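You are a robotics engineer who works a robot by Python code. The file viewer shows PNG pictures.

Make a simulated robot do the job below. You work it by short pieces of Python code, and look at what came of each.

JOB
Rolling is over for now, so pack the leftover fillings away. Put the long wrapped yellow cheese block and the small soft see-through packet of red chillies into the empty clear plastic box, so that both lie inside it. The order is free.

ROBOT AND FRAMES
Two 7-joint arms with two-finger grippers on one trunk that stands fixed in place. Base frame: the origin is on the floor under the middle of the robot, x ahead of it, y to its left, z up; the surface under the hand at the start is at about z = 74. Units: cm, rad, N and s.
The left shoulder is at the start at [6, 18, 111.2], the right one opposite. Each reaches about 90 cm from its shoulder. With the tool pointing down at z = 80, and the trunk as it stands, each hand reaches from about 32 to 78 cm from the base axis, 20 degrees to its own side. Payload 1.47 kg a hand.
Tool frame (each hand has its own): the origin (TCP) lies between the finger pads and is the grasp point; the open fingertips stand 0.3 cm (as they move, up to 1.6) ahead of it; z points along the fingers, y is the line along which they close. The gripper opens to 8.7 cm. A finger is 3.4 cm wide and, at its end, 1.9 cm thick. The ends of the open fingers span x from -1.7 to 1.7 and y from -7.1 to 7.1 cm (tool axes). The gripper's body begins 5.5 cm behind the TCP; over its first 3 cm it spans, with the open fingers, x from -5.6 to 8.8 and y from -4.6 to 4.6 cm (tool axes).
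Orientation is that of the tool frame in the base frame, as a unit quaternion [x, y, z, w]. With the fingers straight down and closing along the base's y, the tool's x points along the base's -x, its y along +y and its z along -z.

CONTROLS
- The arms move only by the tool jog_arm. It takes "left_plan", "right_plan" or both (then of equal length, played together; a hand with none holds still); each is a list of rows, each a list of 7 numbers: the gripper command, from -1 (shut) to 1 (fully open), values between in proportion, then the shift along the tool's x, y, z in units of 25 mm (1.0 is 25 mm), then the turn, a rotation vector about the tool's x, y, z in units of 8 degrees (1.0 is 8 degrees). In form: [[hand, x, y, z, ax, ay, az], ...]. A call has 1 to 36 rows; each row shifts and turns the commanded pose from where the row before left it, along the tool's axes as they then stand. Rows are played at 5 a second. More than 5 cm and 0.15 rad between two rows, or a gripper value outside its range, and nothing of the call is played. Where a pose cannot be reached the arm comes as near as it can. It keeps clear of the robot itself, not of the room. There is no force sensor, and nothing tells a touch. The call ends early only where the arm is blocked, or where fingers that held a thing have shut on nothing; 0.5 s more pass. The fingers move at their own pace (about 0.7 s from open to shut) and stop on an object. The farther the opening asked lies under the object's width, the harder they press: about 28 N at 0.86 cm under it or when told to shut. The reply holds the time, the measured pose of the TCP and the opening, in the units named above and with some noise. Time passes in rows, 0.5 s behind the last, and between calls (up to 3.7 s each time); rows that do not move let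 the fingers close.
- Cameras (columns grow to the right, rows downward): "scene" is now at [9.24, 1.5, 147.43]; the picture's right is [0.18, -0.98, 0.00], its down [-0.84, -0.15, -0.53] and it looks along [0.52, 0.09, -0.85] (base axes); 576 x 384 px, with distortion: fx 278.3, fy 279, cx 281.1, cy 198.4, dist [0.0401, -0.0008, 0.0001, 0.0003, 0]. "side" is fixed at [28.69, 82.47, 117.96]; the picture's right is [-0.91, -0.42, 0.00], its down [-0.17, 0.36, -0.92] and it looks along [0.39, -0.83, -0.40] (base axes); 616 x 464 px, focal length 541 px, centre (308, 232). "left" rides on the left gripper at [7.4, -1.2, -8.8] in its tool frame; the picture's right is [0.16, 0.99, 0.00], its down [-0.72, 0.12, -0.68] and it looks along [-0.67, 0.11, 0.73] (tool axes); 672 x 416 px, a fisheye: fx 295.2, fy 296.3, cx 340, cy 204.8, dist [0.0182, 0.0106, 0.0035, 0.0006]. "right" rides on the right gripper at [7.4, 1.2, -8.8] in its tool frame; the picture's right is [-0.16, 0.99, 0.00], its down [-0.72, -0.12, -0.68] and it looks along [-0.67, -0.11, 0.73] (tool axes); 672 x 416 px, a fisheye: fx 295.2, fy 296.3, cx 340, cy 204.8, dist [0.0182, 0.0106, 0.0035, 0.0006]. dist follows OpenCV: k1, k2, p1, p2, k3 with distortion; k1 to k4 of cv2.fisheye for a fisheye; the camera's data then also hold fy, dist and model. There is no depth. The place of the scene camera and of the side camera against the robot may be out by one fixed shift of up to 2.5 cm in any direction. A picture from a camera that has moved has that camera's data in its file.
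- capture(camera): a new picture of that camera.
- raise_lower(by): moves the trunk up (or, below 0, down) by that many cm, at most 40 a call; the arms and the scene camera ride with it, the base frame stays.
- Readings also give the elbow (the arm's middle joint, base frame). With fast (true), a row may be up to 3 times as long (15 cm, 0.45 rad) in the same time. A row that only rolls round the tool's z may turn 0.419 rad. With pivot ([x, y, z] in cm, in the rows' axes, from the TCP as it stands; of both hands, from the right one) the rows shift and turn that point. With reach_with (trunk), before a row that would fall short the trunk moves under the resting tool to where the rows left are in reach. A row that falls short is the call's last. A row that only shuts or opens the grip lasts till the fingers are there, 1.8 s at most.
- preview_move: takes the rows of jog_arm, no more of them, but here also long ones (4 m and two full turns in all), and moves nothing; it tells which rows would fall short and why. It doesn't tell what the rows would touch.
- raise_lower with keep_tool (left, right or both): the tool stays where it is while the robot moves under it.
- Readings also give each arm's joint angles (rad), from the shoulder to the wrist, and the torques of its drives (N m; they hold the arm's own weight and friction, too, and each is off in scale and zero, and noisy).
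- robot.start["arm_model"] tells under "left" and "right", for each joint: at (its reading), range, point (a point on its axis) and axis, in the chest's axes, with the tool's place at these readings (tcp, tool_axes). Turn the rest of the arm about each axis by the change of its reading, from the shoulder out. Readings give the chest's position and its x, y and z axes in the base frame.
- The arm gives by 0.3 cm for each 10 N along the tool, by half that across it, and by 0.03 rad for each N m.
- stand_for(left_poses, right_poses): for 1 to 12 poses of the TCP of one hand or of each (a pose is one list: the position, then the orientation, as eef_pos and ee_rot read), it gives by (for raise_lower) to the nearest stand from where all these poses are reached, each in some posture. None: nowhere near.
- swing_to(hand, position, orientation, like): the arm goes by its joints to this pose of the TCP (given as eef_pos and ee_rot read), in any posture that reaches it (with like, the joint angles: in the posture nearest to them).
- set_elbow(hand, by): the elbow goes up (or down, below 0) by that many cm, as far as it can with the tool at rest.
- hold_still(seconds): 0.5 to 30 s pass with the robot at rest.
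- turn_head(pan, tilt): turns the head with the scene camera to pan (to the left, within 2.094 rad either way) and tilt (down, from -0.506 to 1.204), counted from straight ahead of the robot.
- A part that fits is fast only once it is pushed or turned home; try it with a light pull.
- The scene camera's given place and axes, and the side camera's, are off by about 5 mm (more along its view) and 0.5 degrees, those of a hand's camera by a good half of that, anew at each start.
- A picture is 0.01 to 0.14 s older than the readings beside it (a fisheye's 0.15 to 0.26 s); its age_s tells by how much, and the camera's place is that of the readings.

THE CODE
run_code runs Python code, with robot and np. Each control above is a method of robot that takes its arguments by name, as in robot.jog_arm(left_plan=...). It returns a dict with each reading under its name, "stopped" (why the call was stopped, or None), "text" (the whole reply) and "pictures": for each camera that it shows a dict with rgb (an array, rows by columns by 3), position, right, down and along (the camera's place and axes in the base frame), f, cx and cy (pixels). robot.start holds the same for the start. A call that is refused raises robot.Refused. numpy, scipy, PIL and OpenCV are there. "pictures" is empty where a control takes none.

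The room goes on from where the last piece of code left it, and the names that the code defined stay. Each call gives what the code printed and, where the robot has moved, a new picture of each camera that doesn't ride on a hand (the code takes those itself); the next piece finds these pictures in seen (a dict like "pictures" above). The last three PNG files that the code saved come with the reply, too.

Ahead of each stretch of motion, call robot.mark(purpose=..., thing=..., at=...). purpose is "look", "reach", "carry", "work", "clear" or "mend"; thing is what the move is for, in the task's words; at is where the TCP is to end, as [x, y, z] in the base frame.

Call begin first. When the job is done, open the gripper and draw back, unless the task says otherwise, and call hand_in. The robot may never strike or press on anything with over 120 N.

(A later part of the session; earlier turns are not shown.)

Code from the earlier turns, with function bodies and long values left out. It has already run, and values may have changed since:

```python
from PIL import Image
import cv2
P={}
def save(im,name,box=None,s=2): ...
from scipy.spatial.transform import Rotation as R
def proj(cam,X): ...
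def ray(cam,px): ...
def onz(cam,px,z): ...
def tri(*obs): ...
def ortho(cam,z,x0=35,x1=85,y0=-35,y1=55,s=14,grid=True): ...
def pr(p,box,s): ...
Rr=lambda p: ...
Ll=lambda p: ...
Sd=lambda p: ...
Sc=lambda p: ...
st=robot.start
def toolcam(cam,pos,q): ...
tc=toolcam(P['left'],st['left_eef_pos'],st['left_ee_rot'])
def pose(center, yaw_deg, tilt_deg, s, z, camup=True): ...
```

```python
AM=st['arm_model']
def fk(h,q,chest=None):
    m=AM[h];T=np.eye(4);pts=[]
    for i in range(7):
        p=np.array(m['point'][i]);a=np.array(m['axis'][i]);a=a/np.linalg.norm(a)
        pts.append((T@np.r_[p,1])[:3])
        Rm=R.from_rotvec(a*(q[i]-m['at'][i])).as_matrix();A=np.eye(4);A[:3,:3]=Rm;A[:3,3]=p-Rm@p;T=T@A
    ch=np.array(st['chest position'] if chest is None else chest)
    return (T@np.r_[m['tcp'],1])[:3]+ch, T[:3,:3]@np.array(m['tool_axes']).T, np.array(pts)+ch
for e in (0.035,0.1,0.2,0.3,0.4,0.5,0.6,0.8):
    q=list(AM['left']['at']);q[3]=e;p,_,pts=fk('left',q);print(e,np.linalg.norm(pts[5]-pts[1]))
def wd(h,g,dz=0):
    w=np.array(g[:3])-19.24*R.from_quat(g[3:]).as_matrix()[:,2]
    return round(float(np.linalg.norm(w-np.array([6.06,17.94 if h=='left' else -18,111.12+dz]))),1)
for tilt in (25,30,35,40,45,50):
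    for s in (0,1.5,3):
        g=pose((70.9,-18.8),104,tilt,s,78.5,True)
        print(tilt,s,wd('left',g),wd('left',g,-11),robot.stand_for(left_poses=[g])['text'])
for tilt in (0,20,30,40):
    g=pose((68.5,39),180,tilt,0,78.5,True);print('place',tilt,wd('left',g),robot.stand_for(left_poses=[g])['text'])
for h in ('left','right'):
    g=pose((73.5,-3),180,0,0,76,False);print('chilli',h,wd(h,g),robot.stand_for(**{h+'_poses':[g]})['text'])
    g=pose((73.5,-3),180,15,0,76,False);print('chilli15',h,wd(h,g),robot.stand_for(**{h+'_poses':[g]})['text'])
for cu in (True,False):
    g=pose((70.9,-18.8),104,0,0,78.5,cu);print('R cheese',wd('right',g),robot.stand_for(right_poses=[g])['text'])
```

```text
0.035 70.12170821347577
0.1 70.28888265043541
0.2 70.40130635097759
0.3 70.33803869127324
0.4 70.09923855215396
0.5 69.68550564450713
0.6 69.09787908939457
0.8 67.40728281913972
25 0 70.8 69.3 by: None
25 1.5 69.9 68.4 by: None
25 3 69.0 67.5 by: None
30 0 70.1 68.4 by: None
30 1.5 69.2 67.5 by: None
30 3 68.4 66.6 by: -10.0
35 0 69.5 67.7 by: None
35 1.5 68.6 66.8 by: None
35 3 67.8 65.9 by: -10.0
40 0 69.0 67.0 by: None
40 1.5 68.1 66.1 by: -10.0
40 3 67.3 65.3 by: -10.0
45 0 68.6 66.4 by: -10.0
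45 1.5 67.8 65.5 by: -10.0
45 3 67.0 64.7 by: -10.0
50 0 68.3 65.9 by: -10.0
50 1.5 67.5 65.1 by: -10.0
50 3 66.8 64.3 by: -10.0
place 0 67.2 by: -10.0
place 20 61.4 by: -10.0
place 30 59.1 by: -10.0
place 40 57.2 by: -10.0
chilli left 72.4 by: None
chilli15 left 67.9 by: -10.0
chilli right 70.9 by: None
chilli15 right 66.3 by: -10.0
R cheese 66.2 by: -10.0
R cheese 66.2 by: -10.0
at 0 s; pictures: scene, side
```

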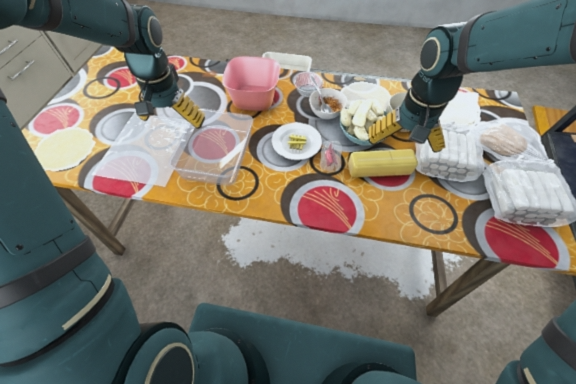

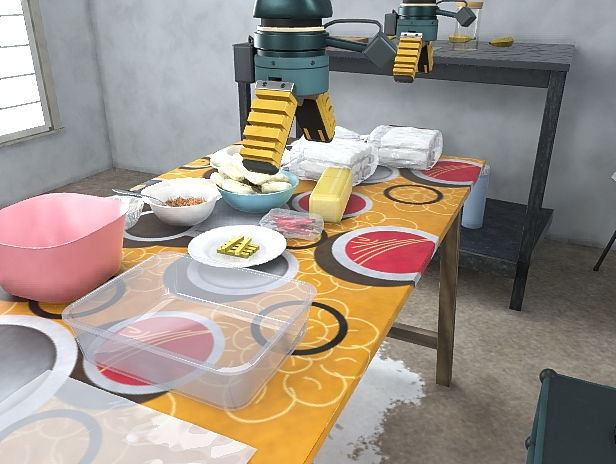

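```python
from scipy.optimize import least_squares
print(robot.stand_for(right_poses=[pose((67,32),180,0,0,79,False)])['text'], robot.stand_for(right_poses=[pose((67,32),180,30,0,79,False)])['text'])
def avg(c,n=6):
    L=[robot.capture(camera=c)['pictures'][c] for _ in range(n)]
    o=dict(L[0]); o['rgb']=np.mean([l['rgb'] for l in L],0).round().astype(np.uint8)
    for k in ['position','right','down','along']: o[k]=np.mean([l[k] for l in L],0)
    return o
A={c:avg(c) for c in P}
for c in A: print(c,A[c]['position'])
def patch(cam,x,y,h,z=73.8,s=8):
    im=ortho(cam,z,x-h,x+h,y-h,y+h,s,False).astype(np.float32)
    im=cv2.GaussianBlur(im,(0,0),1.5)-cv2.GaussianBlur(im,(0,0),8)
    return im
def matches(c1,c2,pts,thr=0.8,h=3.5,sr=6,s=8):
    out=[]
    for x,y in pts:
        ok=True
        for c in (c1,c2):
            uv=proj(c,[[x+a,y+b,73.8] for a in(-h,h) for b in(-h,h)]);H,W=c['rgb'].shape[:2]
            if uv.min()<2 or uv[:,0].max()>W-3 or uv[:,1].max()>H-3: ok=False
        if not ok: continue
        t=patch(c1,x,y,h);I=patch(c2,x,y,h+sr)
        r=cv2.matchTemplate(I,t,cv2.TM_CCOEFF_NORMED);_,m,_,(j,i)=cv2.minMaxLoc(r)
        if m<thr or min(i,j)<1 or max(i,j)>r.shape[0]-2: continue
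        Hs=np.array([[r[i+1,j]+r[i-1,j]-2*m,(r[i+1,j+1]+r[i-1,j-1]-r[i+1,j-1]-r[i-1,j+1])/4],[0,r[i,j+1]+r[i,j-1]-2*m]]);Hs[1,0]=Hs[0,1]
        ev=np.linalg.eigvalsh(-Hs)
        if ev[0]<0.15*ev[1]: continue
        d=-np.linalg.solve(Hs,[(r[i+1,j]-r[i-1,j])/2,(r[i,j+1]-r[i,j-1])/2])
        out.append((proj(c1,[x,y,73.8]),proj(c2,[x+sr-(i+d[0])/s,y+sr-(j+d[1])/s,73.8])))
    return out
pts=[(x,y) for x in np.arange(51,80,3.) for y in np.arange(-42,60,3.)]
M={}
for a,b in [('left','right'),('left','scene'),('right','scene'),('left','side'),('right','side')]:
    M[a,b]=matches(A[a],A[b],pts);print(a,b,len(M[a,b]))
def adj(cam,v):
    c=dict(cam);Rm=R.from_rotvec(v[3:6]).as_matrix();c['position']=cam['position']+v[:3]
    for k in ['right','down','along']: c[k]=Rm@cam[k]
    return c
names=['left','right','scene','side']
RY={k:[(ray(A[k[0]],p),ray(A[k[1]],q)) for p,q in m] for k,m in M.items()}
def res(v):
    z=v[24];o=[]
    for (a,b),m in RY.items():
        X=[]
        for i,n in enumerate((a,b)):
            w=v[6*names.index(n):][:6];d=R.from_rotvec(w[3:]).apply(np.array([k[i] for k in m]));p=A[n]['position']+w[:3]
            X.append(p+d*((z-p[2])/d[:,2])[:,None])
        e=((X[0]-X[1])[:,:2]/0.1).ravel(); o+=list(np.sign(e)*np.sqrt(np.log1p(e*e)))
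    for i,n in enumerate(names):
        w=v[6*i:6*i+6];o+=list(w[:3]/(0.2 if i<2 else 1.5))+list(w[3:]/(0.004 if i<2 else 0.008))
    return np.array(o+[(z-74)/0.4])
v0=np.r_[np.zeros(24),73.9];v0[19]=2
so=least_squares(res,v0,x_scale='jac');print(so.cost,so.x[24]);print(np.round(so.x[:24].reshape(4,6),4))
C={n:adj(A[n],so.x[6*i:6*i+6]) for i,n in enumerate(names)};ZT=so.x[24];V0=so.x.copy()
Image.fromarray(np.hstack([ortho(C[n],ZT+2,62,88,-14,8,16) for n in names])).save('a.png')
Image.fromarray(np.hstack([ortho(C[n],80.5,50,88,21,50,13) for n in names])).save('b.png')
```

```text
by: None by: None
scene [  9.24   1.5  147.43]
side [ 28.69  82.47 117.96]
left [ 46.24  34.45 111.12]
right [ 47.74 -14.15 112.13]
left right 45
left scene 67
right scene 106
left side 55
right side 62
89.77586548628052 74.03980530860741
[[ 7.0800e-02 -1.0010e-01 -1.1250e-01 -1.4000e-03  1.3000e-03  2.0000e-04]
 [-9.4100e-02  8.0600e-02  1.2410e-01  2.4000e-03  3.0000e-04 -1.0000e-04]
 [ 4.6970e-01  5.2790e-01 -1.5570e-01  3.0000e-04 -5.0000e-04  7.1000e-03]
 [ 8.4550e-01  5.6830e-01 -1.0465e+00  3.8000e-03  4.2000e-03  1.2000e-03]]
at 0 s; pictures: scene, side, a.png, b.png
```

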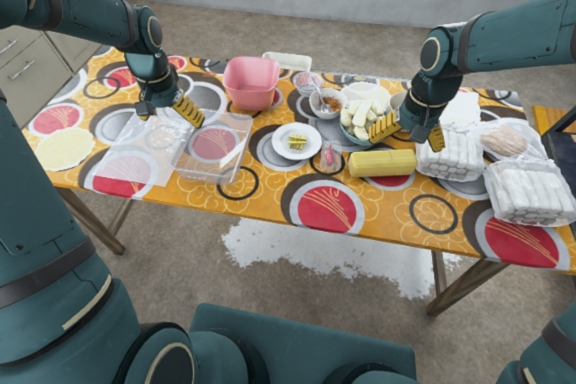

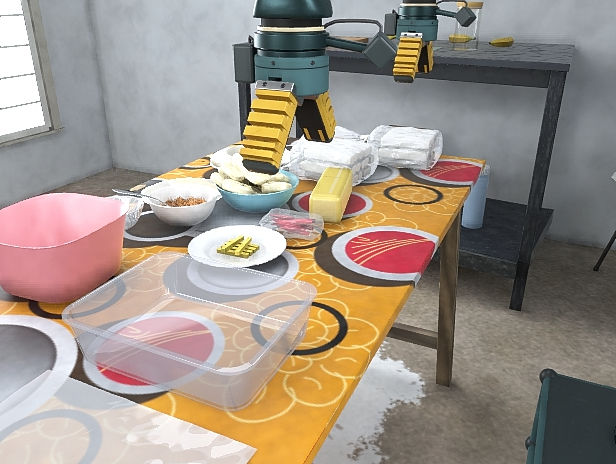

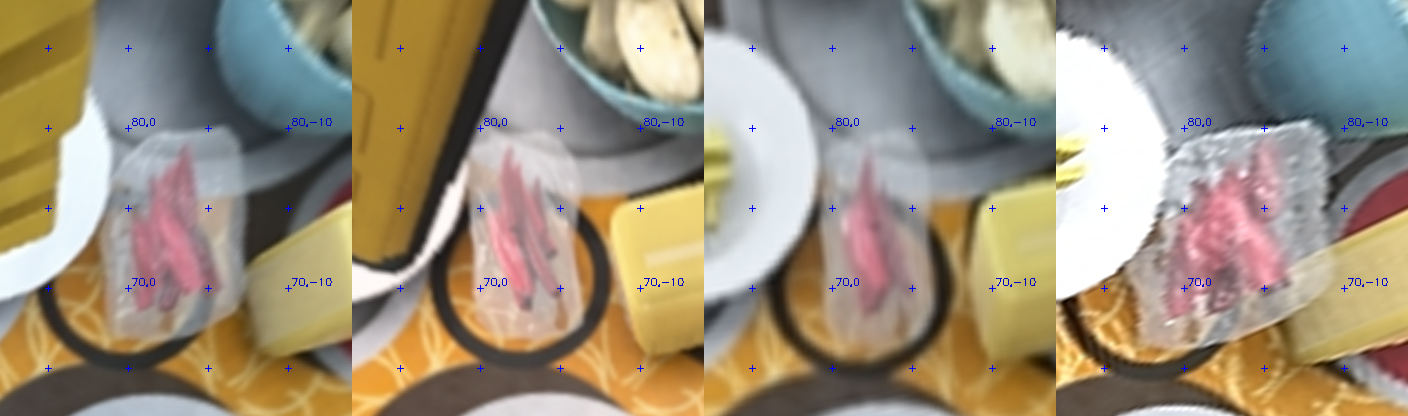

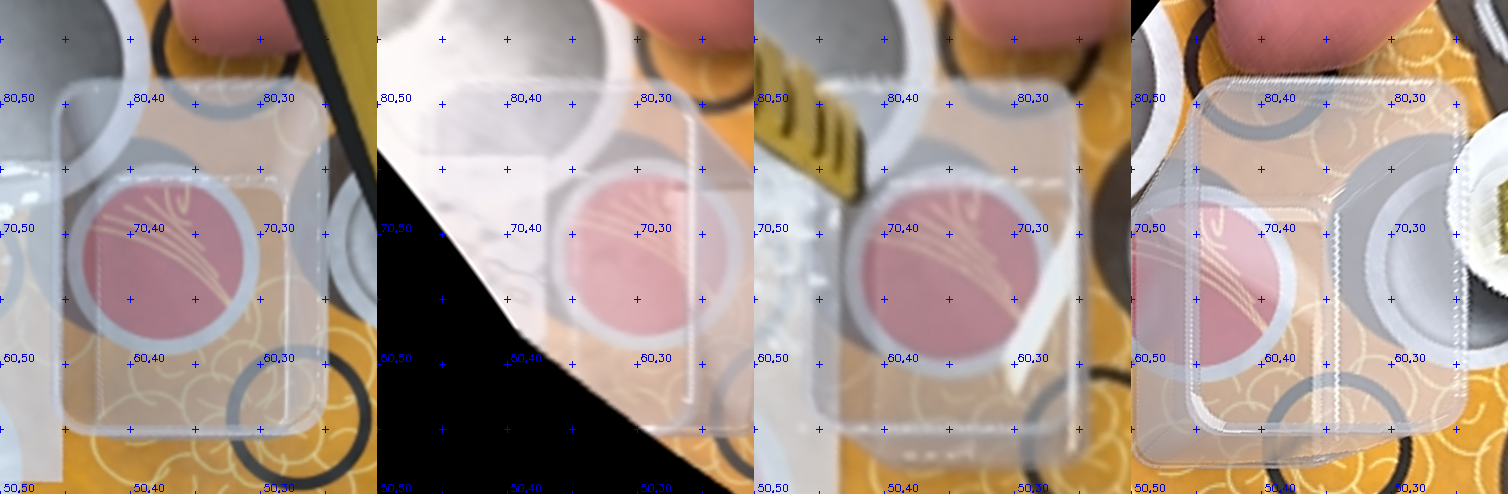

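```python
from scipy.spatial import ConvexHull
SP=np.array([[np.cos(a)*np.cos(b),np.sin(a)*np.cos(b),np.sin(b)] for a in np.linspace(0,2*np.pi,16,endpoint=False) for b in np.linspace(-np.pi/2,np.pi/2,9)])
def rbox(cx,cy,yaw,L,W,H,r,z0=None):
    z0=ZT if z0 is None else z0
    k=np.array([[a*(L/2-r),b*(W/2-r),c*(H/2-r)] for a in(-1,1) for b in(-1,1) for c in(-1,1)])
    X=(k[:,None]+r*SP[None]).reshape(-1,3)
    return R.from_euler('z',yaw,degrees=True).apply(X)+[cx,cy,z0+H/2]
def sd(cam,X,pts):
    h=ConvexHull(proj(cam,X));return (np.array(pts)@h.equations[:,:2].T+h.equations[:,2]).max(1)
ch={'right':[Rr(p)[1] for p in [(140,352),(400,252),(700,138),(800,100),(855,140),(925,340),(925,410),(700,495),(400,595),(220,650),(150,595),(88,490),(100,410)]],
'left':[Ll(p)[1] for p in [(160,345),(400,245),(510,205),(570,265),(630,380),(635,455),(540,555),(400,600),(160,668),(60,570),(15,480),(80,410)]],
'side':[Sd(p)[1] for p in [(1143,115),(1110,175),(1080,235),(1078,280),(1150,327),(1195,328),(1230,255),(1248,190),(1248,130),(1200,110)]],
'scene':[Sc(p)[1] for p in [(1020,361),(1150,353),(1300,345),(1330,390),(1325,455),(1290,473),(1150,480),(1020,485),(992,430),(998,385)]]}
f=lambda v:np.concatenate([sd(C[n],rbox(*v),p) for n,p in ch.items()])
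s1=least_squares(f,[71,-18.8,104,18.7,5.2,6.2,0.6]);print(np.round(s1.x,2),np.round(s1.fun,1));CH=s1.x
pk={'right':[Rr(p)[1] for p in [(1005,165),(1060,115),(1140,103),(1230,105),(1270,160),(1265,300),(1255,450),(1210,545),(1080,535),(1020,490),(1010,420),(1015,300)]],
'left':[Ll(p)[1] for p in [(635,330),(690,270),(770,248),(870,265),(930,390),(985,540),(995,680),(945,750),(810,745),(730,630),(670,470)]],
'side':[Sd(p)[1] for p in [(878,330),(920,280),(950,272),(1030,283),(1110,297),(1135,330),(1132,375),(1090,400),(1000,392)]],
'scene':[Sc(p)[1] for p in [(870,310),(940,303),(958,340),(955,440),(910,463),(860,450),(852,400)]]}
f=lambda v:np.concatenate([sd(C[n],rbox(*v),p) for n,p in pk.items()])
s2=least_squares(f,[73,-2.8,0,11.5,6,4,1.2]);print(np.round(s2.x,2),np.round(s2.fun,1));PK=s2.x
def overlay(cam,Xs,box,s):
    im=np.array(Image.fromarray(cam['rgb']).crop(box).resize((int((box[2]-box[0])*s),int((box[3]-box[1])*s)),Image.BICUBIC))
    for X in Xs:
        uv=(proj(cam,X)+0.5-box[:2])*s;h=ConvexHull(uv);cv2.polylines(im,[uv[h.vertices].round().astype(np.int32)],True,(0,0,255),1)
    return im
Xs=[rbox(*CH),rbox(*PK)]
Image.fromarray(np.vstack([np.hstack([overlay(C['right'],Xs,(255,100,475,220),3.3),overlay(C['left'],Xs,(0,105,146.67,185),4.95)]),np.hstack([overlay(C['side'],Xs,(230,162,376.67,242),4.95),overlay(C['scene'],Xs,(312,130,422,190),6.6)])])).save('a.png')
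```

```text
[ 71.73 -18.89 104.34  20.05   6.8    6.2    1.42] [ 0.  -0.1 -0.4  0.2 -0.2 -0.1  0.8  0.2  0.2 -0.1  0.3 -0.7  0.4  0.6
  0.3  0.3 -0.1 -0.3  0.1  0.3 -0.3 -0.1 -0.6 -0.3 -0.6 -0.1 -0.6 -0.7
 -0.2 -1.  -0.3  0.3 -0.3 -0.3  0.5  0.   0.1  0.2 -0.1  1.2  0.1  0.
 -0.2  0.4  0.5]
[73.21 -2.81  0.61 11.82  6.31  3.83  1.39] [ 1.  -0.2  0.4  0.2 -0.7 -0.4  0.3  3.  -1.4 -0.3  0.5 -0.5 -0.9 -1.
  0.6 -0.2  0.4  1.2 -2.  -1.1 -0.4  0.2 -0.2  1.1  0.2 -0.4  0.3  0.3
 -1.2  1.4 -0.5  0.7 -0.1 -0.  -0.3  1.2  1.2  0.5  0.7]
at 0 s; pictures: a.png
```

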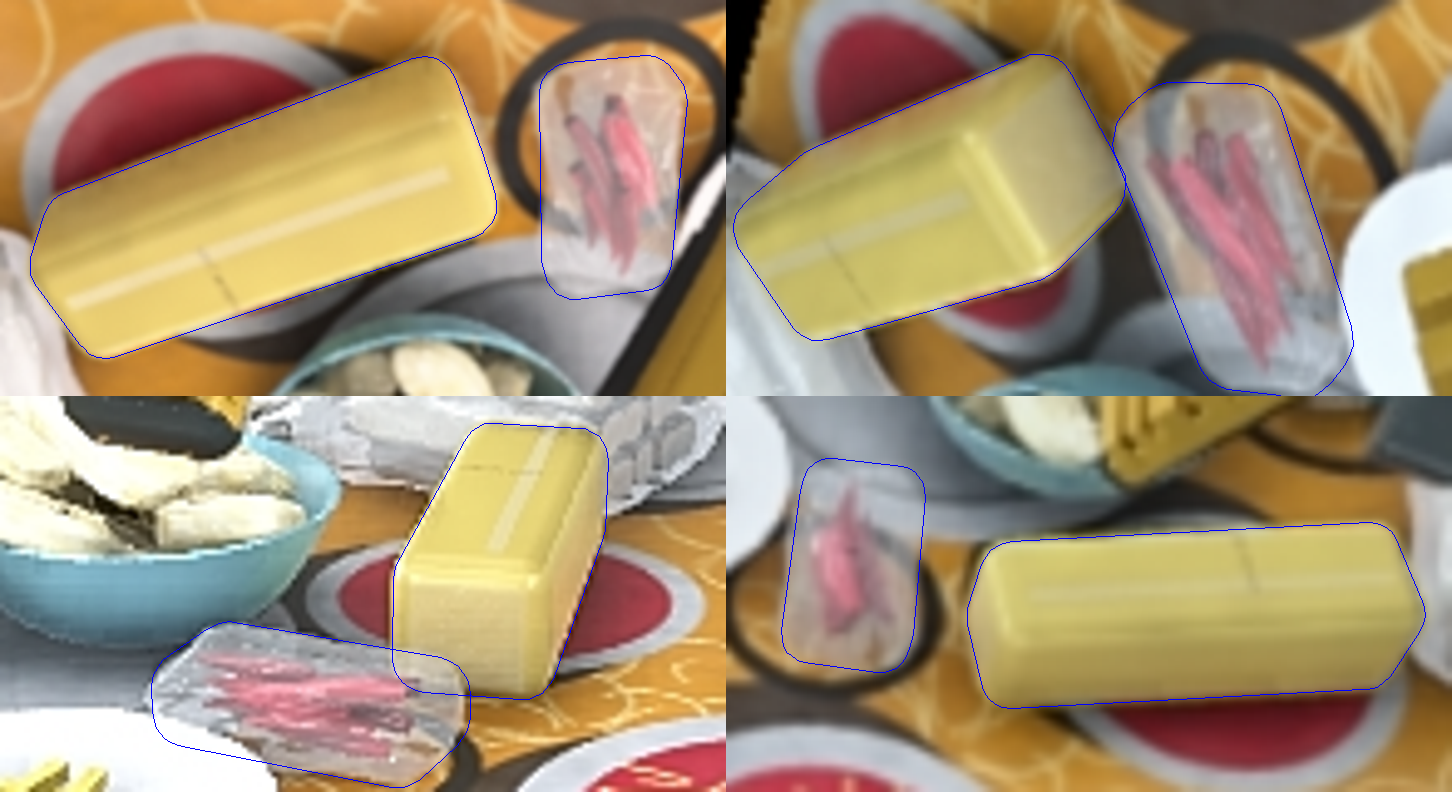

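```python
bowl={'right':[Rr(p)[1] for p in [(530,725),(620,665),(750,620),(850,610),(950,635),(1040,690),(1085,745)]],
'left':[Ll(p)[1] for p in [(375,900),(378,810),(420,765),(490,745),(600,775),(700,840),(810,945)]],
'side':[Sd(p)[1] for p in [(706,182),(760,208),(850,218),(950,208),(1010,190),(1035,160),(1000,132)]]}
pl_={'side':[Sd(p)[1] for p in [(592,440),(630,385),(720,350),(830,338),(930,355),(985,410),(940,470),(850,503),(760,510),(650,490)]],
'scene':[Sc(p)[1] for p in [(608,305),(650,235),(740,211),(820,240),(860,310),(820,375),(735,400),(650,370)]]}
def cf(obs,v0):
    f=lambda v:[np.linalg.norm(onz(C[n],p,v[2])[:2]-v[:2])-v[3] for n,ps in obs.items() for p in ps]
    s=least_squares(f,v0);return np.round(s.x,2),np.round(s.fun,2)
print(cf(bowl,[86,-13,80,8.5]));print(cf(pl_,[77,9,76,8]))
tcs=toolcam(C['scene'],st['right_eef_pos'],st['right_ee_rot'])
for p in [(1112,318),(1097,290),(1097,240),(1225,150),(1258,240),(1425,358),(1470,345),(1392,295)]:
    d=ray(tcs,Sc(p)[1]);print(p,[np.round(tcs['position']+d*(x-tcs['position'][0])/d[0],2) for x in (1.6,-1.6)])
# the plane x=1.6 of the tool, from the hand camera
def toolplane(cam,pos,q,x=1.6,s=50):
    t=toolcam(cam,pos,q);ys=-9+np.arange(18*s)/s;zs=-7+np.arange(14*s)/s
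    Z,Y=np.meshgrid(zs,ys,indexing='ij');uv=proj(t,np.stack([np.full_like(Y,x),Y,Z],-1)).astype(np.float32)
    im=cv2.remap(np.ascontiguousarray(cam['rgb']),uv[...,0],uv[...,1],cv2.INTER_CUBIC)
    for y in range(-8,9):
        for z in range(-6,7): cv2.drawMarker(im,((y+9)*s,(z+7)*s),(255,0,0) if y==0 or z==0 else (0,0,255),0,7,1)
    return im
Image.fromarray(np.hstack([toolplane(C[h],st[h+'_eef_pos'],st[h+'_ee_rot'],s=40) for h in ('left','right')])).save('a.png')
```

```text
(array([ 86.85, -13.03,  79.68,   8.92]), array([-0.03, -0.18, -0.06,  0.1 , -0.12, -0.22, -0.05,  0.34, -0.06,
       -0.19,  0.13,  0.38,  0.32,  0.17,  0.03, -0.07, -0.12, -0.24,
        0.  ,  0.02, -0.18]))
(array([77.8 ,  9.59, 75.93,  8.73]), array([ 0.04, -0.15, -0.1 ,  0.24,  0.21, -0.18, -0.12,  0.17,  0.17,
        0.02,  0.02, -0.07,  0.1 , -0.12, -0.03, -0.05,  0.08, -0.21]))
(1112, 318) [array([ 1.6 ,  6.25, -0.09]), array([-1.6 ,  5.43,  3.13])]
(1097, 290) [array([ 1.6 ,  7.26, -1.55]), array([-1.6 ,  6.51,  1.56])]
(1097, 240) [array([ 1.6 ,  7.96, -4.19]), array([-1.6 ,  7.27, -1.27])]
(1225, 150) [array([ 1.6 ,  4.72, -9.11]), array([-1.6 ,  3.79, -6.55])]
(1258, 240) [array([ 1.6 ,  2.14, -5.17]), array([-1.6 ,  1.02, -2.32])]
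(1425, 358) [array([ 1.6 , -6.26, -0.09]), array([-1.6 , -7.99,  3.13])]
(1470, 345) [array([ 1.6 , -7.51, -1.11]), array([-1.6 , -9.33,  2.04])]
(1392, 295) [array([ 1.6 , -3.62, -3.23]), array([-1.6 , -5.16, -0.24])]
at 0 s; pictures: a.png
```

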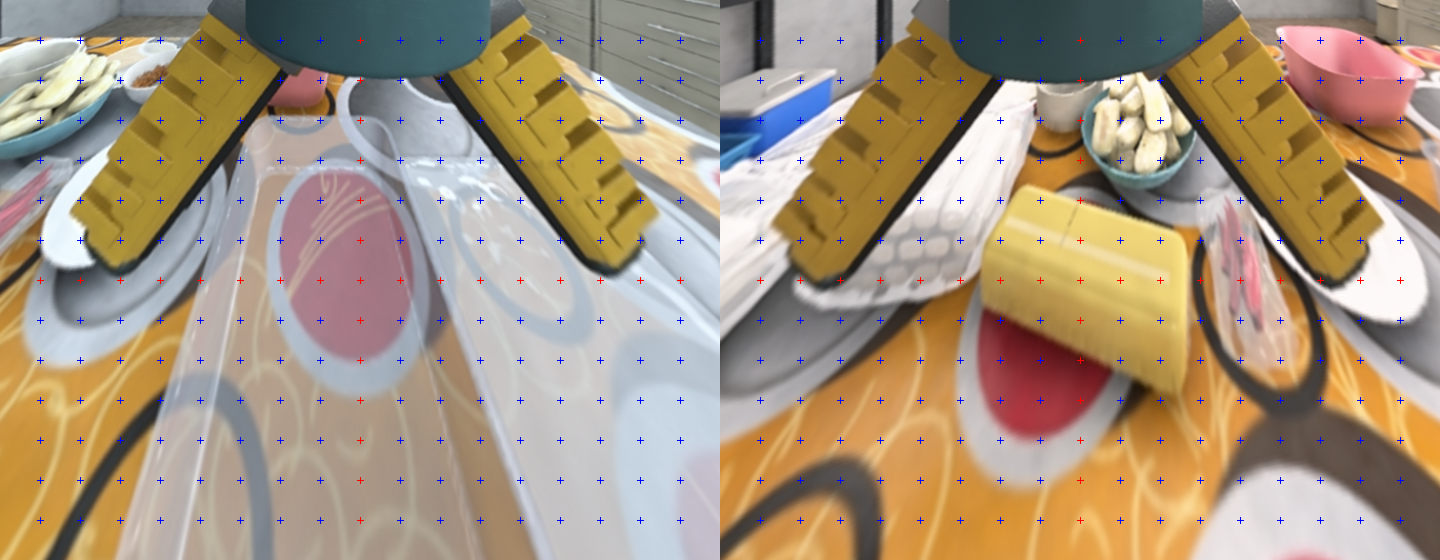

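```python
from scipy.spatial.transform import Slerp
from scipy.ndimage import gaussian_filter1d
CMD={h:dict(p=np.array(st[h+'_eef_pos'],float),r=R.from_quat([0,1,0,0]),g=1.0) for h in ('left','right')}
def ori(yaw,tilt=0): return R.from_quat(pose((0,0),yaw,tilt,0,0,False)[3:])
def gcmd(gap): return float(np.clip(2*gap/8.7-1,-1,1))
def path(h,wps,v=3.6,w=0.125,blend=2.0,n=None,start=None,ramp=0.25):
    s0=start or CMD[h]
    ps=[s0['p']]+[np.array(k[0],float) for k in wps]; rs=[s0['r']]+[k[1] for k in wps]; gs=[s0['g']]+[k[2] for k in wps]
    d=[max(np.linalg.norm(ps[i+1]-ps[i])/v,(rs[i].inv()*rs[i+1]).magnitude()/w,1e-3) for i in range(len(wps))]
    T=np.r_[0,np.cumsum(d)];N=600;t=np.linspace(0,T[-1],N)
    Q=np.c_[np.array([np.interp(t,T,np.array(ps)[:,k]) for k in range(3)]).T,(rs[0].inv()*Slerp(T,R.concatenate(rs))(np.clip(t,0,T[-1]))).as_rotvec(),np.interp(t,T,gs)]
    if blend>0 and len(wps)>1:
        E=np.vstack([2*Q[0]-Q[:0:-1],Q,2*Q[-1]-Q[-2::-1]]);Q=gaussian_filter1d(E,min(blend/v/T[-1]*N,N/5),axis=0)[N-1:2*N-1]
    n=n or max(2,int(np.ceil(T[-1]/(1-ramp))))
    u=np.linspace(0,1,1001);vel=np.minimum(1,np.minimum(u,1-u)/ramp);S=np.cumsum(vel);S/=S[-1]
    k=np.interp(np.arange(1,n+1)/n,u,S)*(N-1)
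    Qs=np.array([np.interp(k,np.arange(N),Q[:,j]) for j in range(7)]).T
    return [dict(p=q[:3],r=rs[0]*R.from_rotvec(q[3:6]),g=float(np.clip(q[6],-1,1))) for q in Qs]
def rows(h,seq):
    c=CMD[h];o=[]
    for s in seq:
        o.append([float(x) for x in np.r_[s['g'],c['r'].inv().apply(s['p']-c['p'])/2.5,(c['r'].inv()*s['r']).as_rotvec()/np.radians(8)]]);c=s
    return o
def show(r,hs):
    print('t',r['time'],'stopped',r['stopped'],'chest',r['chest position'])
    for h in hs:
        print(h,'pos',r[h+'_eef_pos'],'cmd',np.round(CMD[h]['p'],2),'roterr',np.round((R.from_quat(r[h+'_ee_rot'])*CMD[h]['r'].inv()).as_rotvec(),3),'gap',r[h+'_finger_gap'],'\n  q',r[h+'_joint angles'],'tau',r[h+'_joint torques'],'elbow',r[h+'_elbow'])
def go(**seqs):
    global LAST
    r=robot.jog_arm(**{h+'_plan':rows(h,s) for h,s in seqs.items()})
    for h,s in seqs.items(): CMD[h]=dict(s[-1])
    LAST=r;show(r,seqs)
    if r['stopped']: print(r['text'])
    return r
def prev(**seqs): print(robot.preview_move(**{h+'_plan':rows(h,s) for h,s in seqs.items()})['text'])
K=lambda p,r,g=1.:dict(p=np.array(p,float),r=r,g=g)
oc=ori(104.3)
prev(right=[K((71.7,-18.9,87),oc),K((71.7,-18.9,78.7),oc),K((70,-18.5,87),oc),K((57.3,11,85),ori(180)),K((57.3,11,78.7),ori(180))])
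for t in (10,15,20):
    prev(left=[K((71,-2.8,86),ori(182,t)),K((73.2,-2.8,76),ori(182,t)),K((71,-2.8,88),ori(182,t)),K((68,39,88),ori(180,t)),K((68,39,76.3),ori(180,t)),K((68,39,88),ori(180,t)),K((57.3,11,88),ori(180)),K((57.3,11,78.7),ori(180)),K((57.3,11,89),ori(180)),K((68.2,31.5,89),ori(180)),K((68.2,31.5,79),ori(180))])
```

```text
every row is in reach
every row is in reach
every row is in reach
every row is in reach
at 0 s; pictures: scene, side
```

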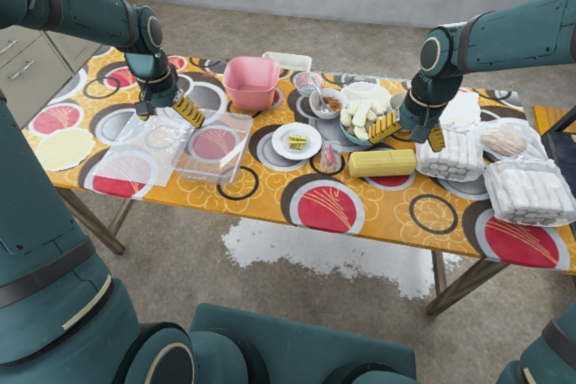

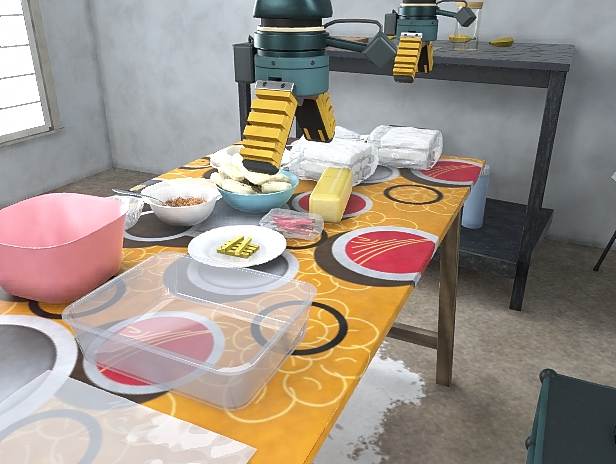

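```python
# mount corrections of the hand cameras, kept in the tool frame
def handcam(h,n=3):
    L=[robot.capture(camera=h) for _ in range(n)];c=dict(L[0]['pictures'][h]);c['rgb']=np.mean([l['pictures'][h]['rgb'] for l in L],0).round().astype(np.uint8)
    F0=np.c_[A[h]['right'],A[h]['down'],A[h]['along']];F=np.c_[c['right'],c['down'],c['along']];D=F@F0.T
    v=V0[6*names.index(h):][:6];return adj(c,np.r_[D@v[:3],D@v[3:]])
def fixcam(n): return adj(avg(n,3),V0[6*names.index(n):][:6])
robot.mark(purpose='reach',thing='cheese block',at=[71.7,-18.9,78.7])
sq=path('right',[((71.7,-18.9,91),oc,gcmd(7.2)),((71.7,-18.9,84.5),oc,gcmd(7.2))],w=0.135)
print(len(sq));go(right=sq)
H1=handcam('right');S1=fixcam('side');N1=fixcam('scene')
Image.fromarray(overlay(H1,Xs,(0,0,672,416),2)).save('a.png')
Image.fromarray(overlay(S1,Xs,(220,80,420,250),5)).save('b.png')
```

```text
16
t 3.5 stopped None chest [3.05, -0.04, 111.12]
right pos [71.66, -18.84, 84.45] cmd [ 71.7 -18.9  84.5] roterr [0.003 0.    0.001] gap 7.37 
  q [-0.073, 1.25, -0.298, 0.92, -0.077, 0.981, 1.34] tau [-8.55, -23.5, 0.91, -7.61, -0.04, -0.06, 0.04] elbow [41.62, -19.75, 119.14]
at 4 s; pictures: scene, side, a.png, b.png
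```

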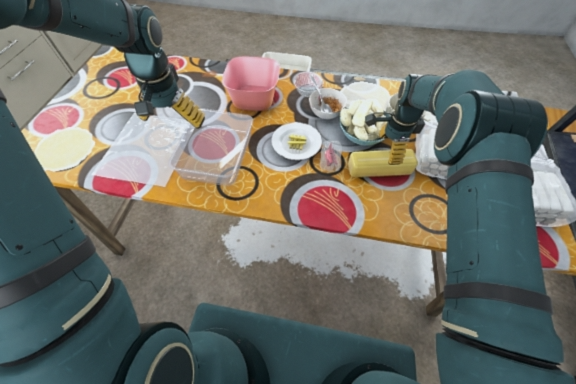

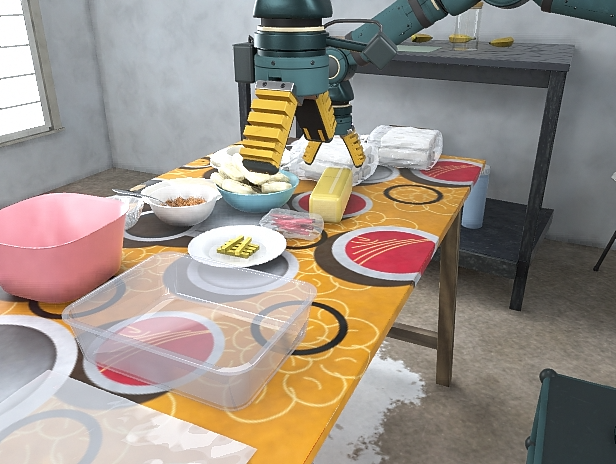

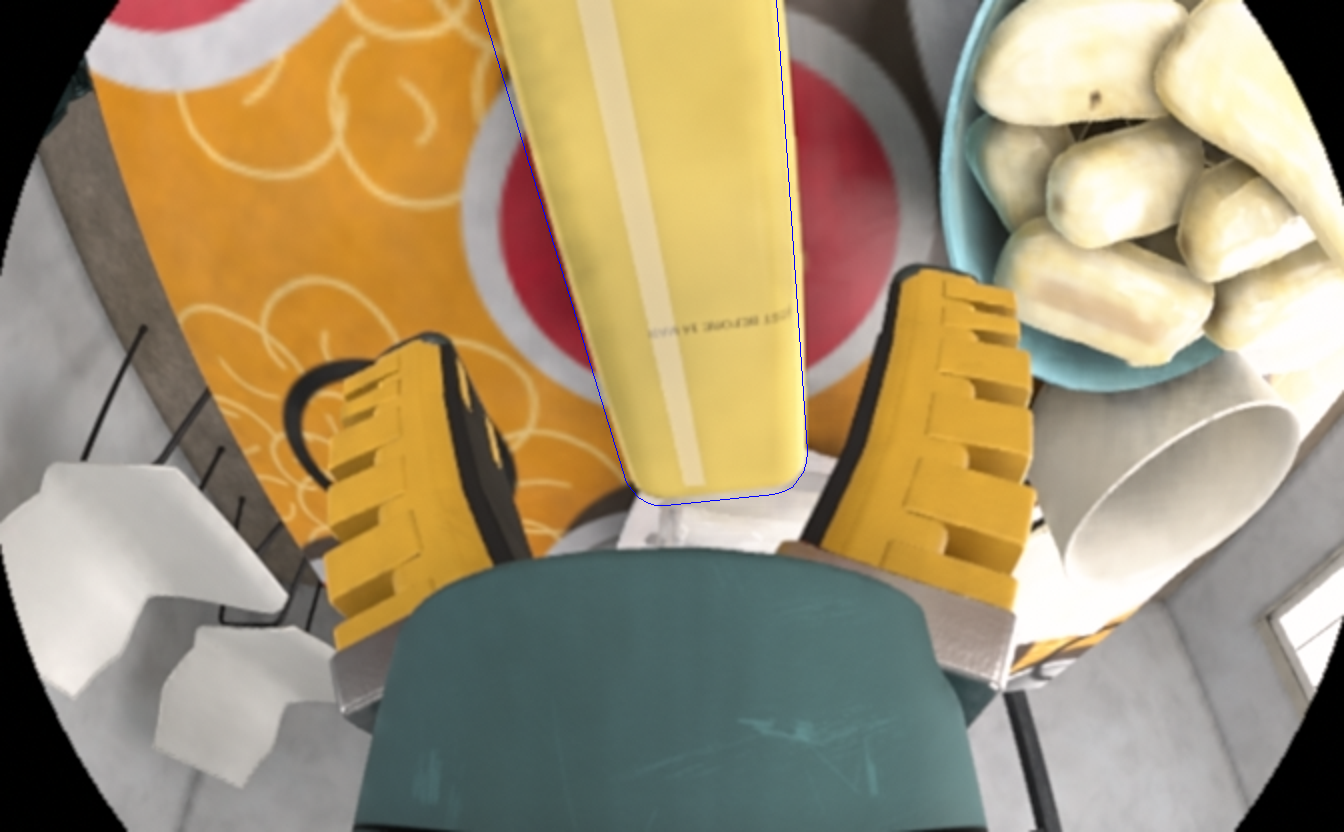

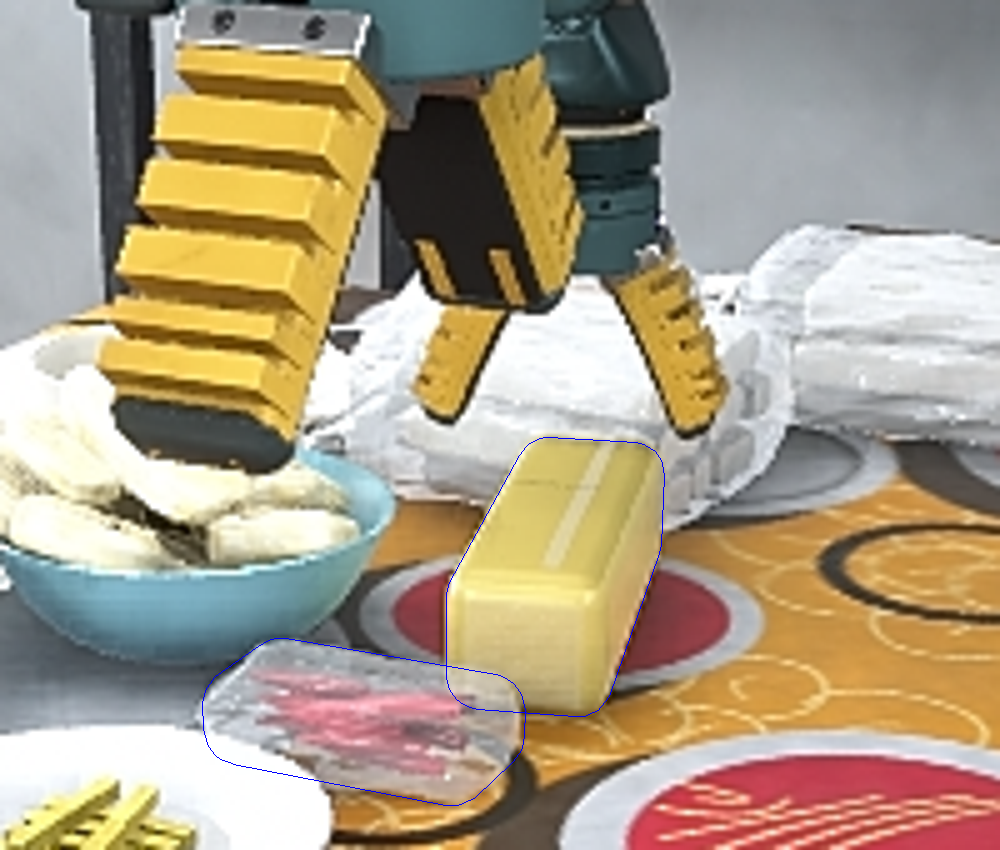

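```python
sq=path('right',[((71.8,-18.85,78.7),oc,gcmd(6.7))],v=2.0)
sq+= [K(sq[-1]['p'],oc,-1)]
go(right=sq)
H2=handcam('right');S2=fixcam('side')
Image.fromarray(overlay(H2,[],(0,0,672,416),2)).save('a.png')
Image.fromarray(overlay(S2,Xs,(220,80,420,250),5)).save('b.png')
```

```text
t 5.5 stopped None chest [3.03, -0.02, 111.12]
right pos [71.83, -18.9, 78.84] cmd [ 71.8  -18.85  78.7 ] roterr [ 0.005 -0.004  0.001] gap 6.82 
  q [-0.033, 1.368, -0.295, 0.829, -0.07, 0.941, 1.333] tau [-7.5, -21.15, 0.2, -6.3, -0.06, 0.17, 0.08] elbow [42.48, -19.41, 114.8]
at 6 s; pictures: scene, side, a.png, b.png
```

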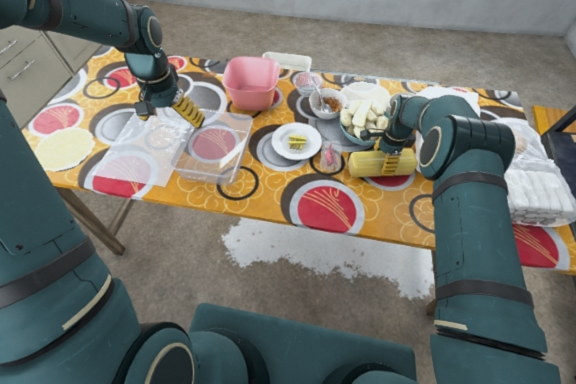

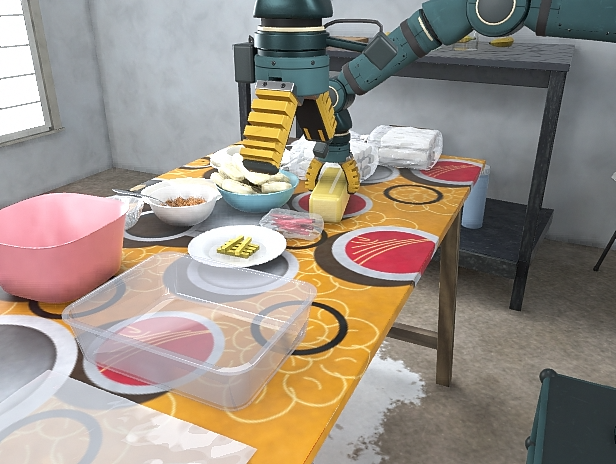

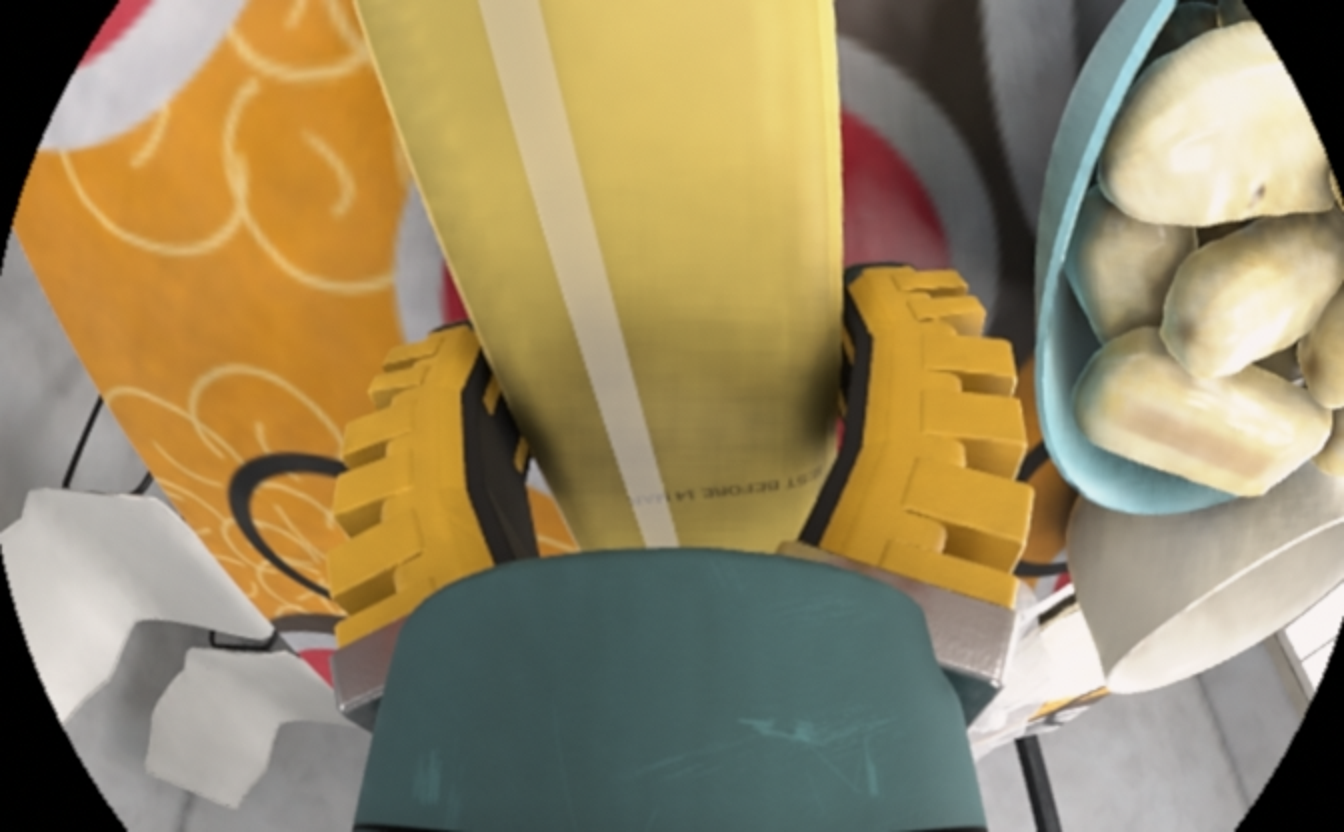

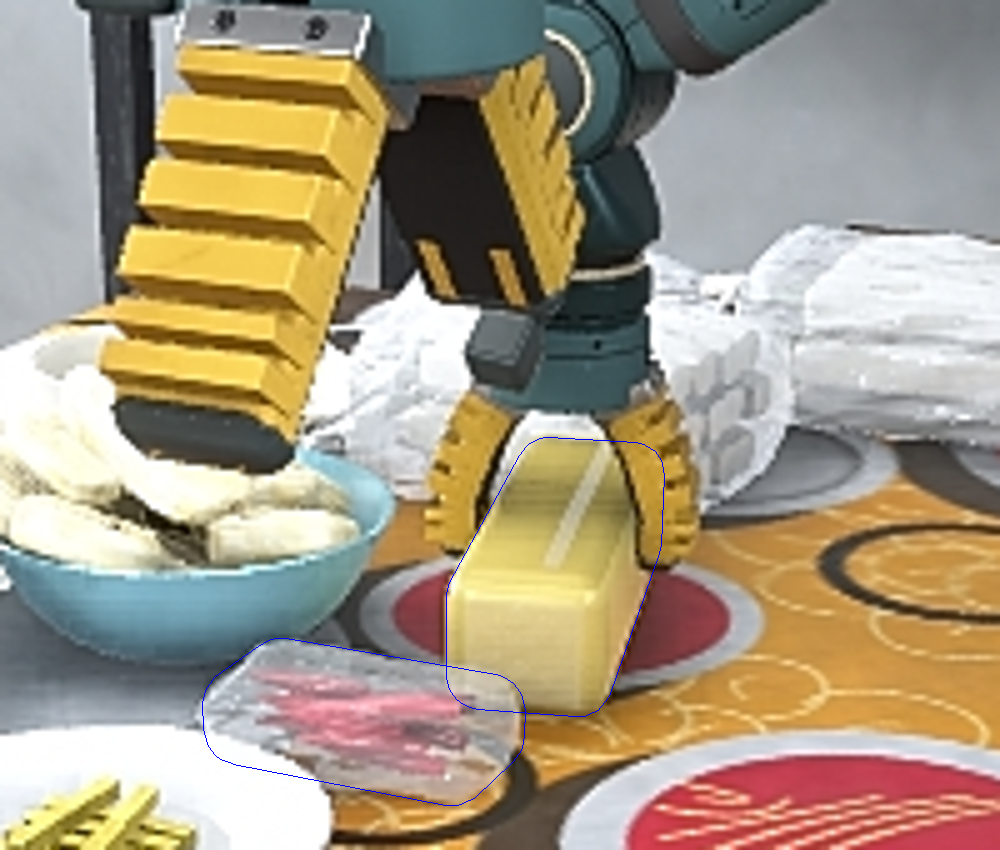

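```python
robot.mark(purpose='carry',thing='cheese block',at=[57.3,11,78.8])
sq=path('right',[((71.5,-18.7,82),oc,-1),((69.5,-17,85.5),ori(106),-1)],v=2.2)
go(right=sq)
H3=handcam('right');S3=fixcam('side')
Image.fromarray(overlay(H3,[],(0,0,672,416),2)).save('a.png')
p=LAST['right_eef_pos']
Image.fromarray(overlay(S3,[rbox(p[0],p[1],106,19.8,6.5,6.2,1.0,p[2]-4.8)],(220,80,420,250),5)).save('b.png')
```

```text
t 7.1 stopped None chest [3.15, 0.06, 111.23]
right pos [69.49, -17.08, 85.35] cmd [ 69.5 -17.   85.5] roterr [ 0.002 -0.001  0.   ] gap 6.72 
  q [-0.133, 1.171, -0.309, 1.091, -0.082, 0.902, 1.351] tau [-9.66, -27.73, 0.9, -10.18, 0.03, 0.02, 0.06] elbow [40.94, -18.41, 122.6]
at 7 s; pictures: scene, side, a.png, b.png
```

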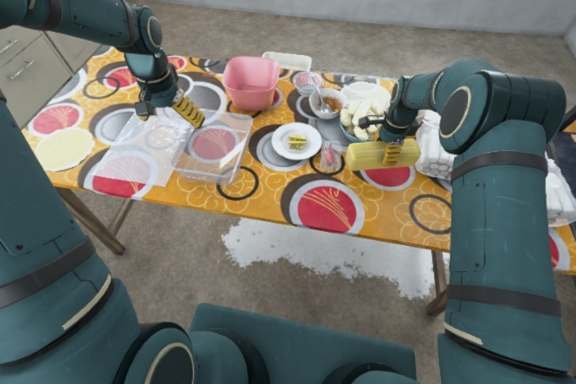

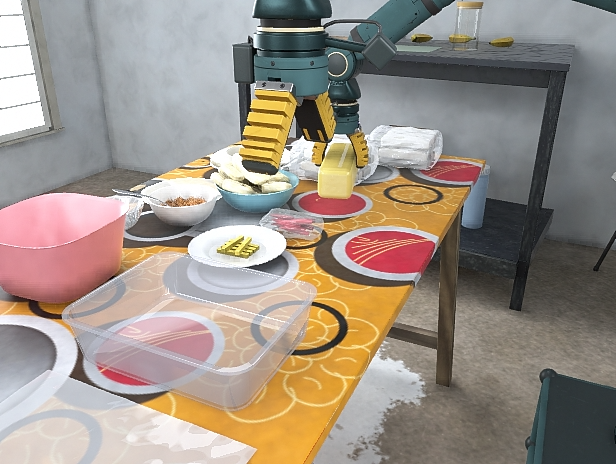

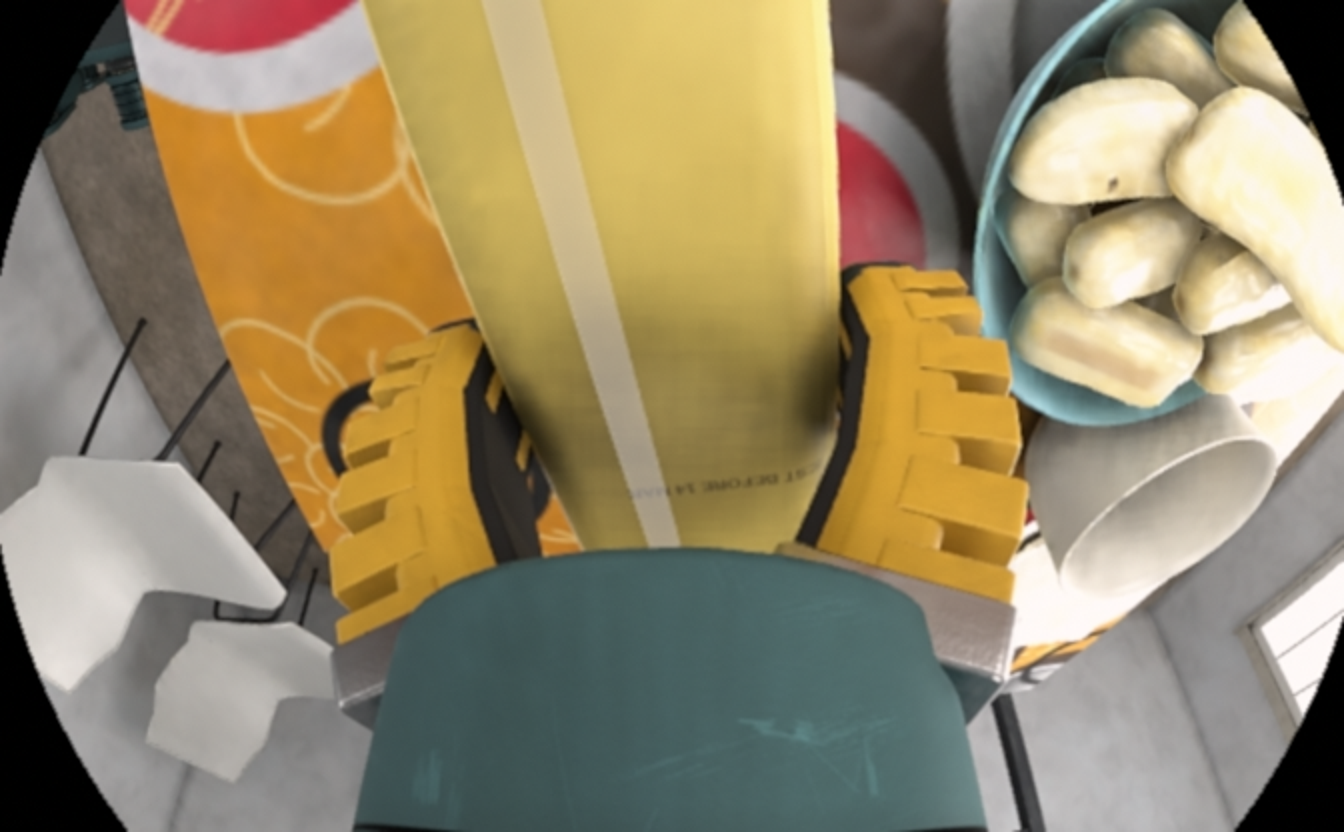

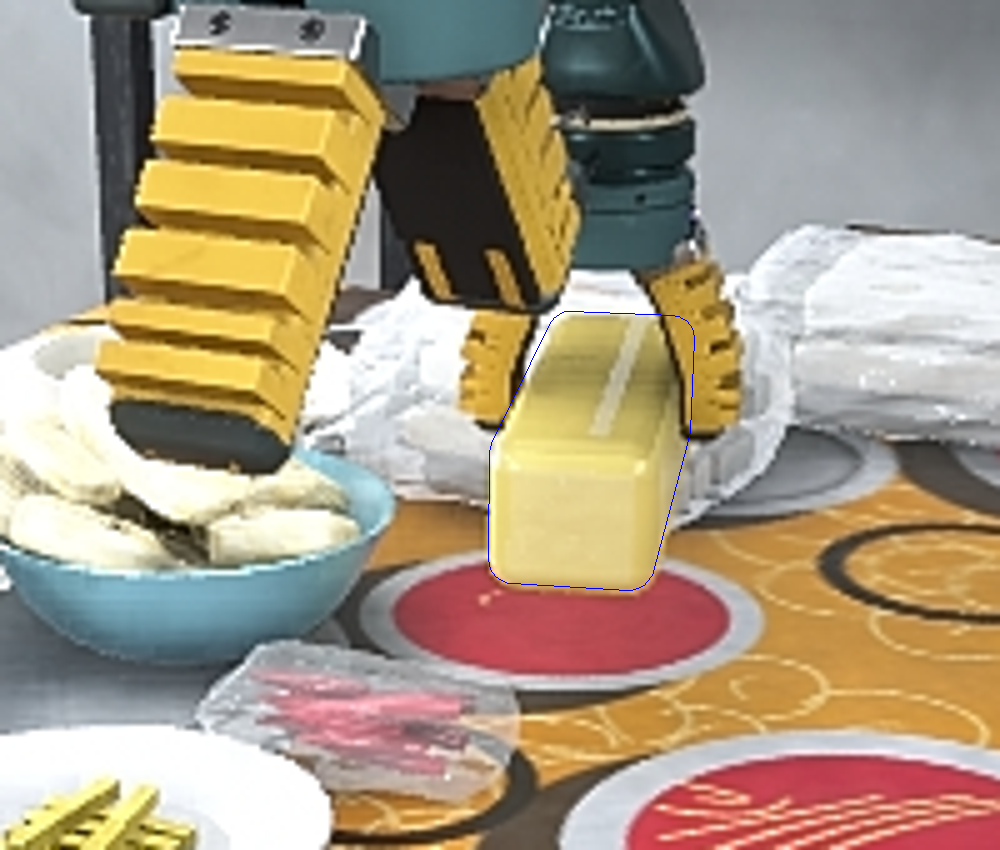

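```python
o0=ori(180)
sq=path('right',[((57.3,11,83.5),o0,-1),((57.3,11,78.95),o0,-1)],v=2.8,w=0.125)
print(len(sq));go(right=sq)
H4=handcam('right');S4=fixcam('side')
Image.fromarray(overlay(H4,[],(0,0,672,416),2)).save('a.png')
Image.fromarray(overlay(S4,[rbox(57.3,11,180,19.8,6.5,6.2,1.0)],(240,140,440,310),5)).save('b.png')
```

```text
17
t 10.8 stopped None chest [3.0, 0.0, 111.08]
right pos [57.36, 11.06, 79.06] cmd [57.3  11.   78.95] roterr [ 0.     0.004 -0.004] gap 6.72 
  q [-0.449, 1.323, -0.049, 1.295, -0.41, 0.717, 0.775] tau [-7.76, -25.03, 3.13, -7.82, 0.08, 0.14, 0.02] elbow [38.63, -5.14, 121.41]
at 11 s; pictures: scene, side, a.png, b.png
```

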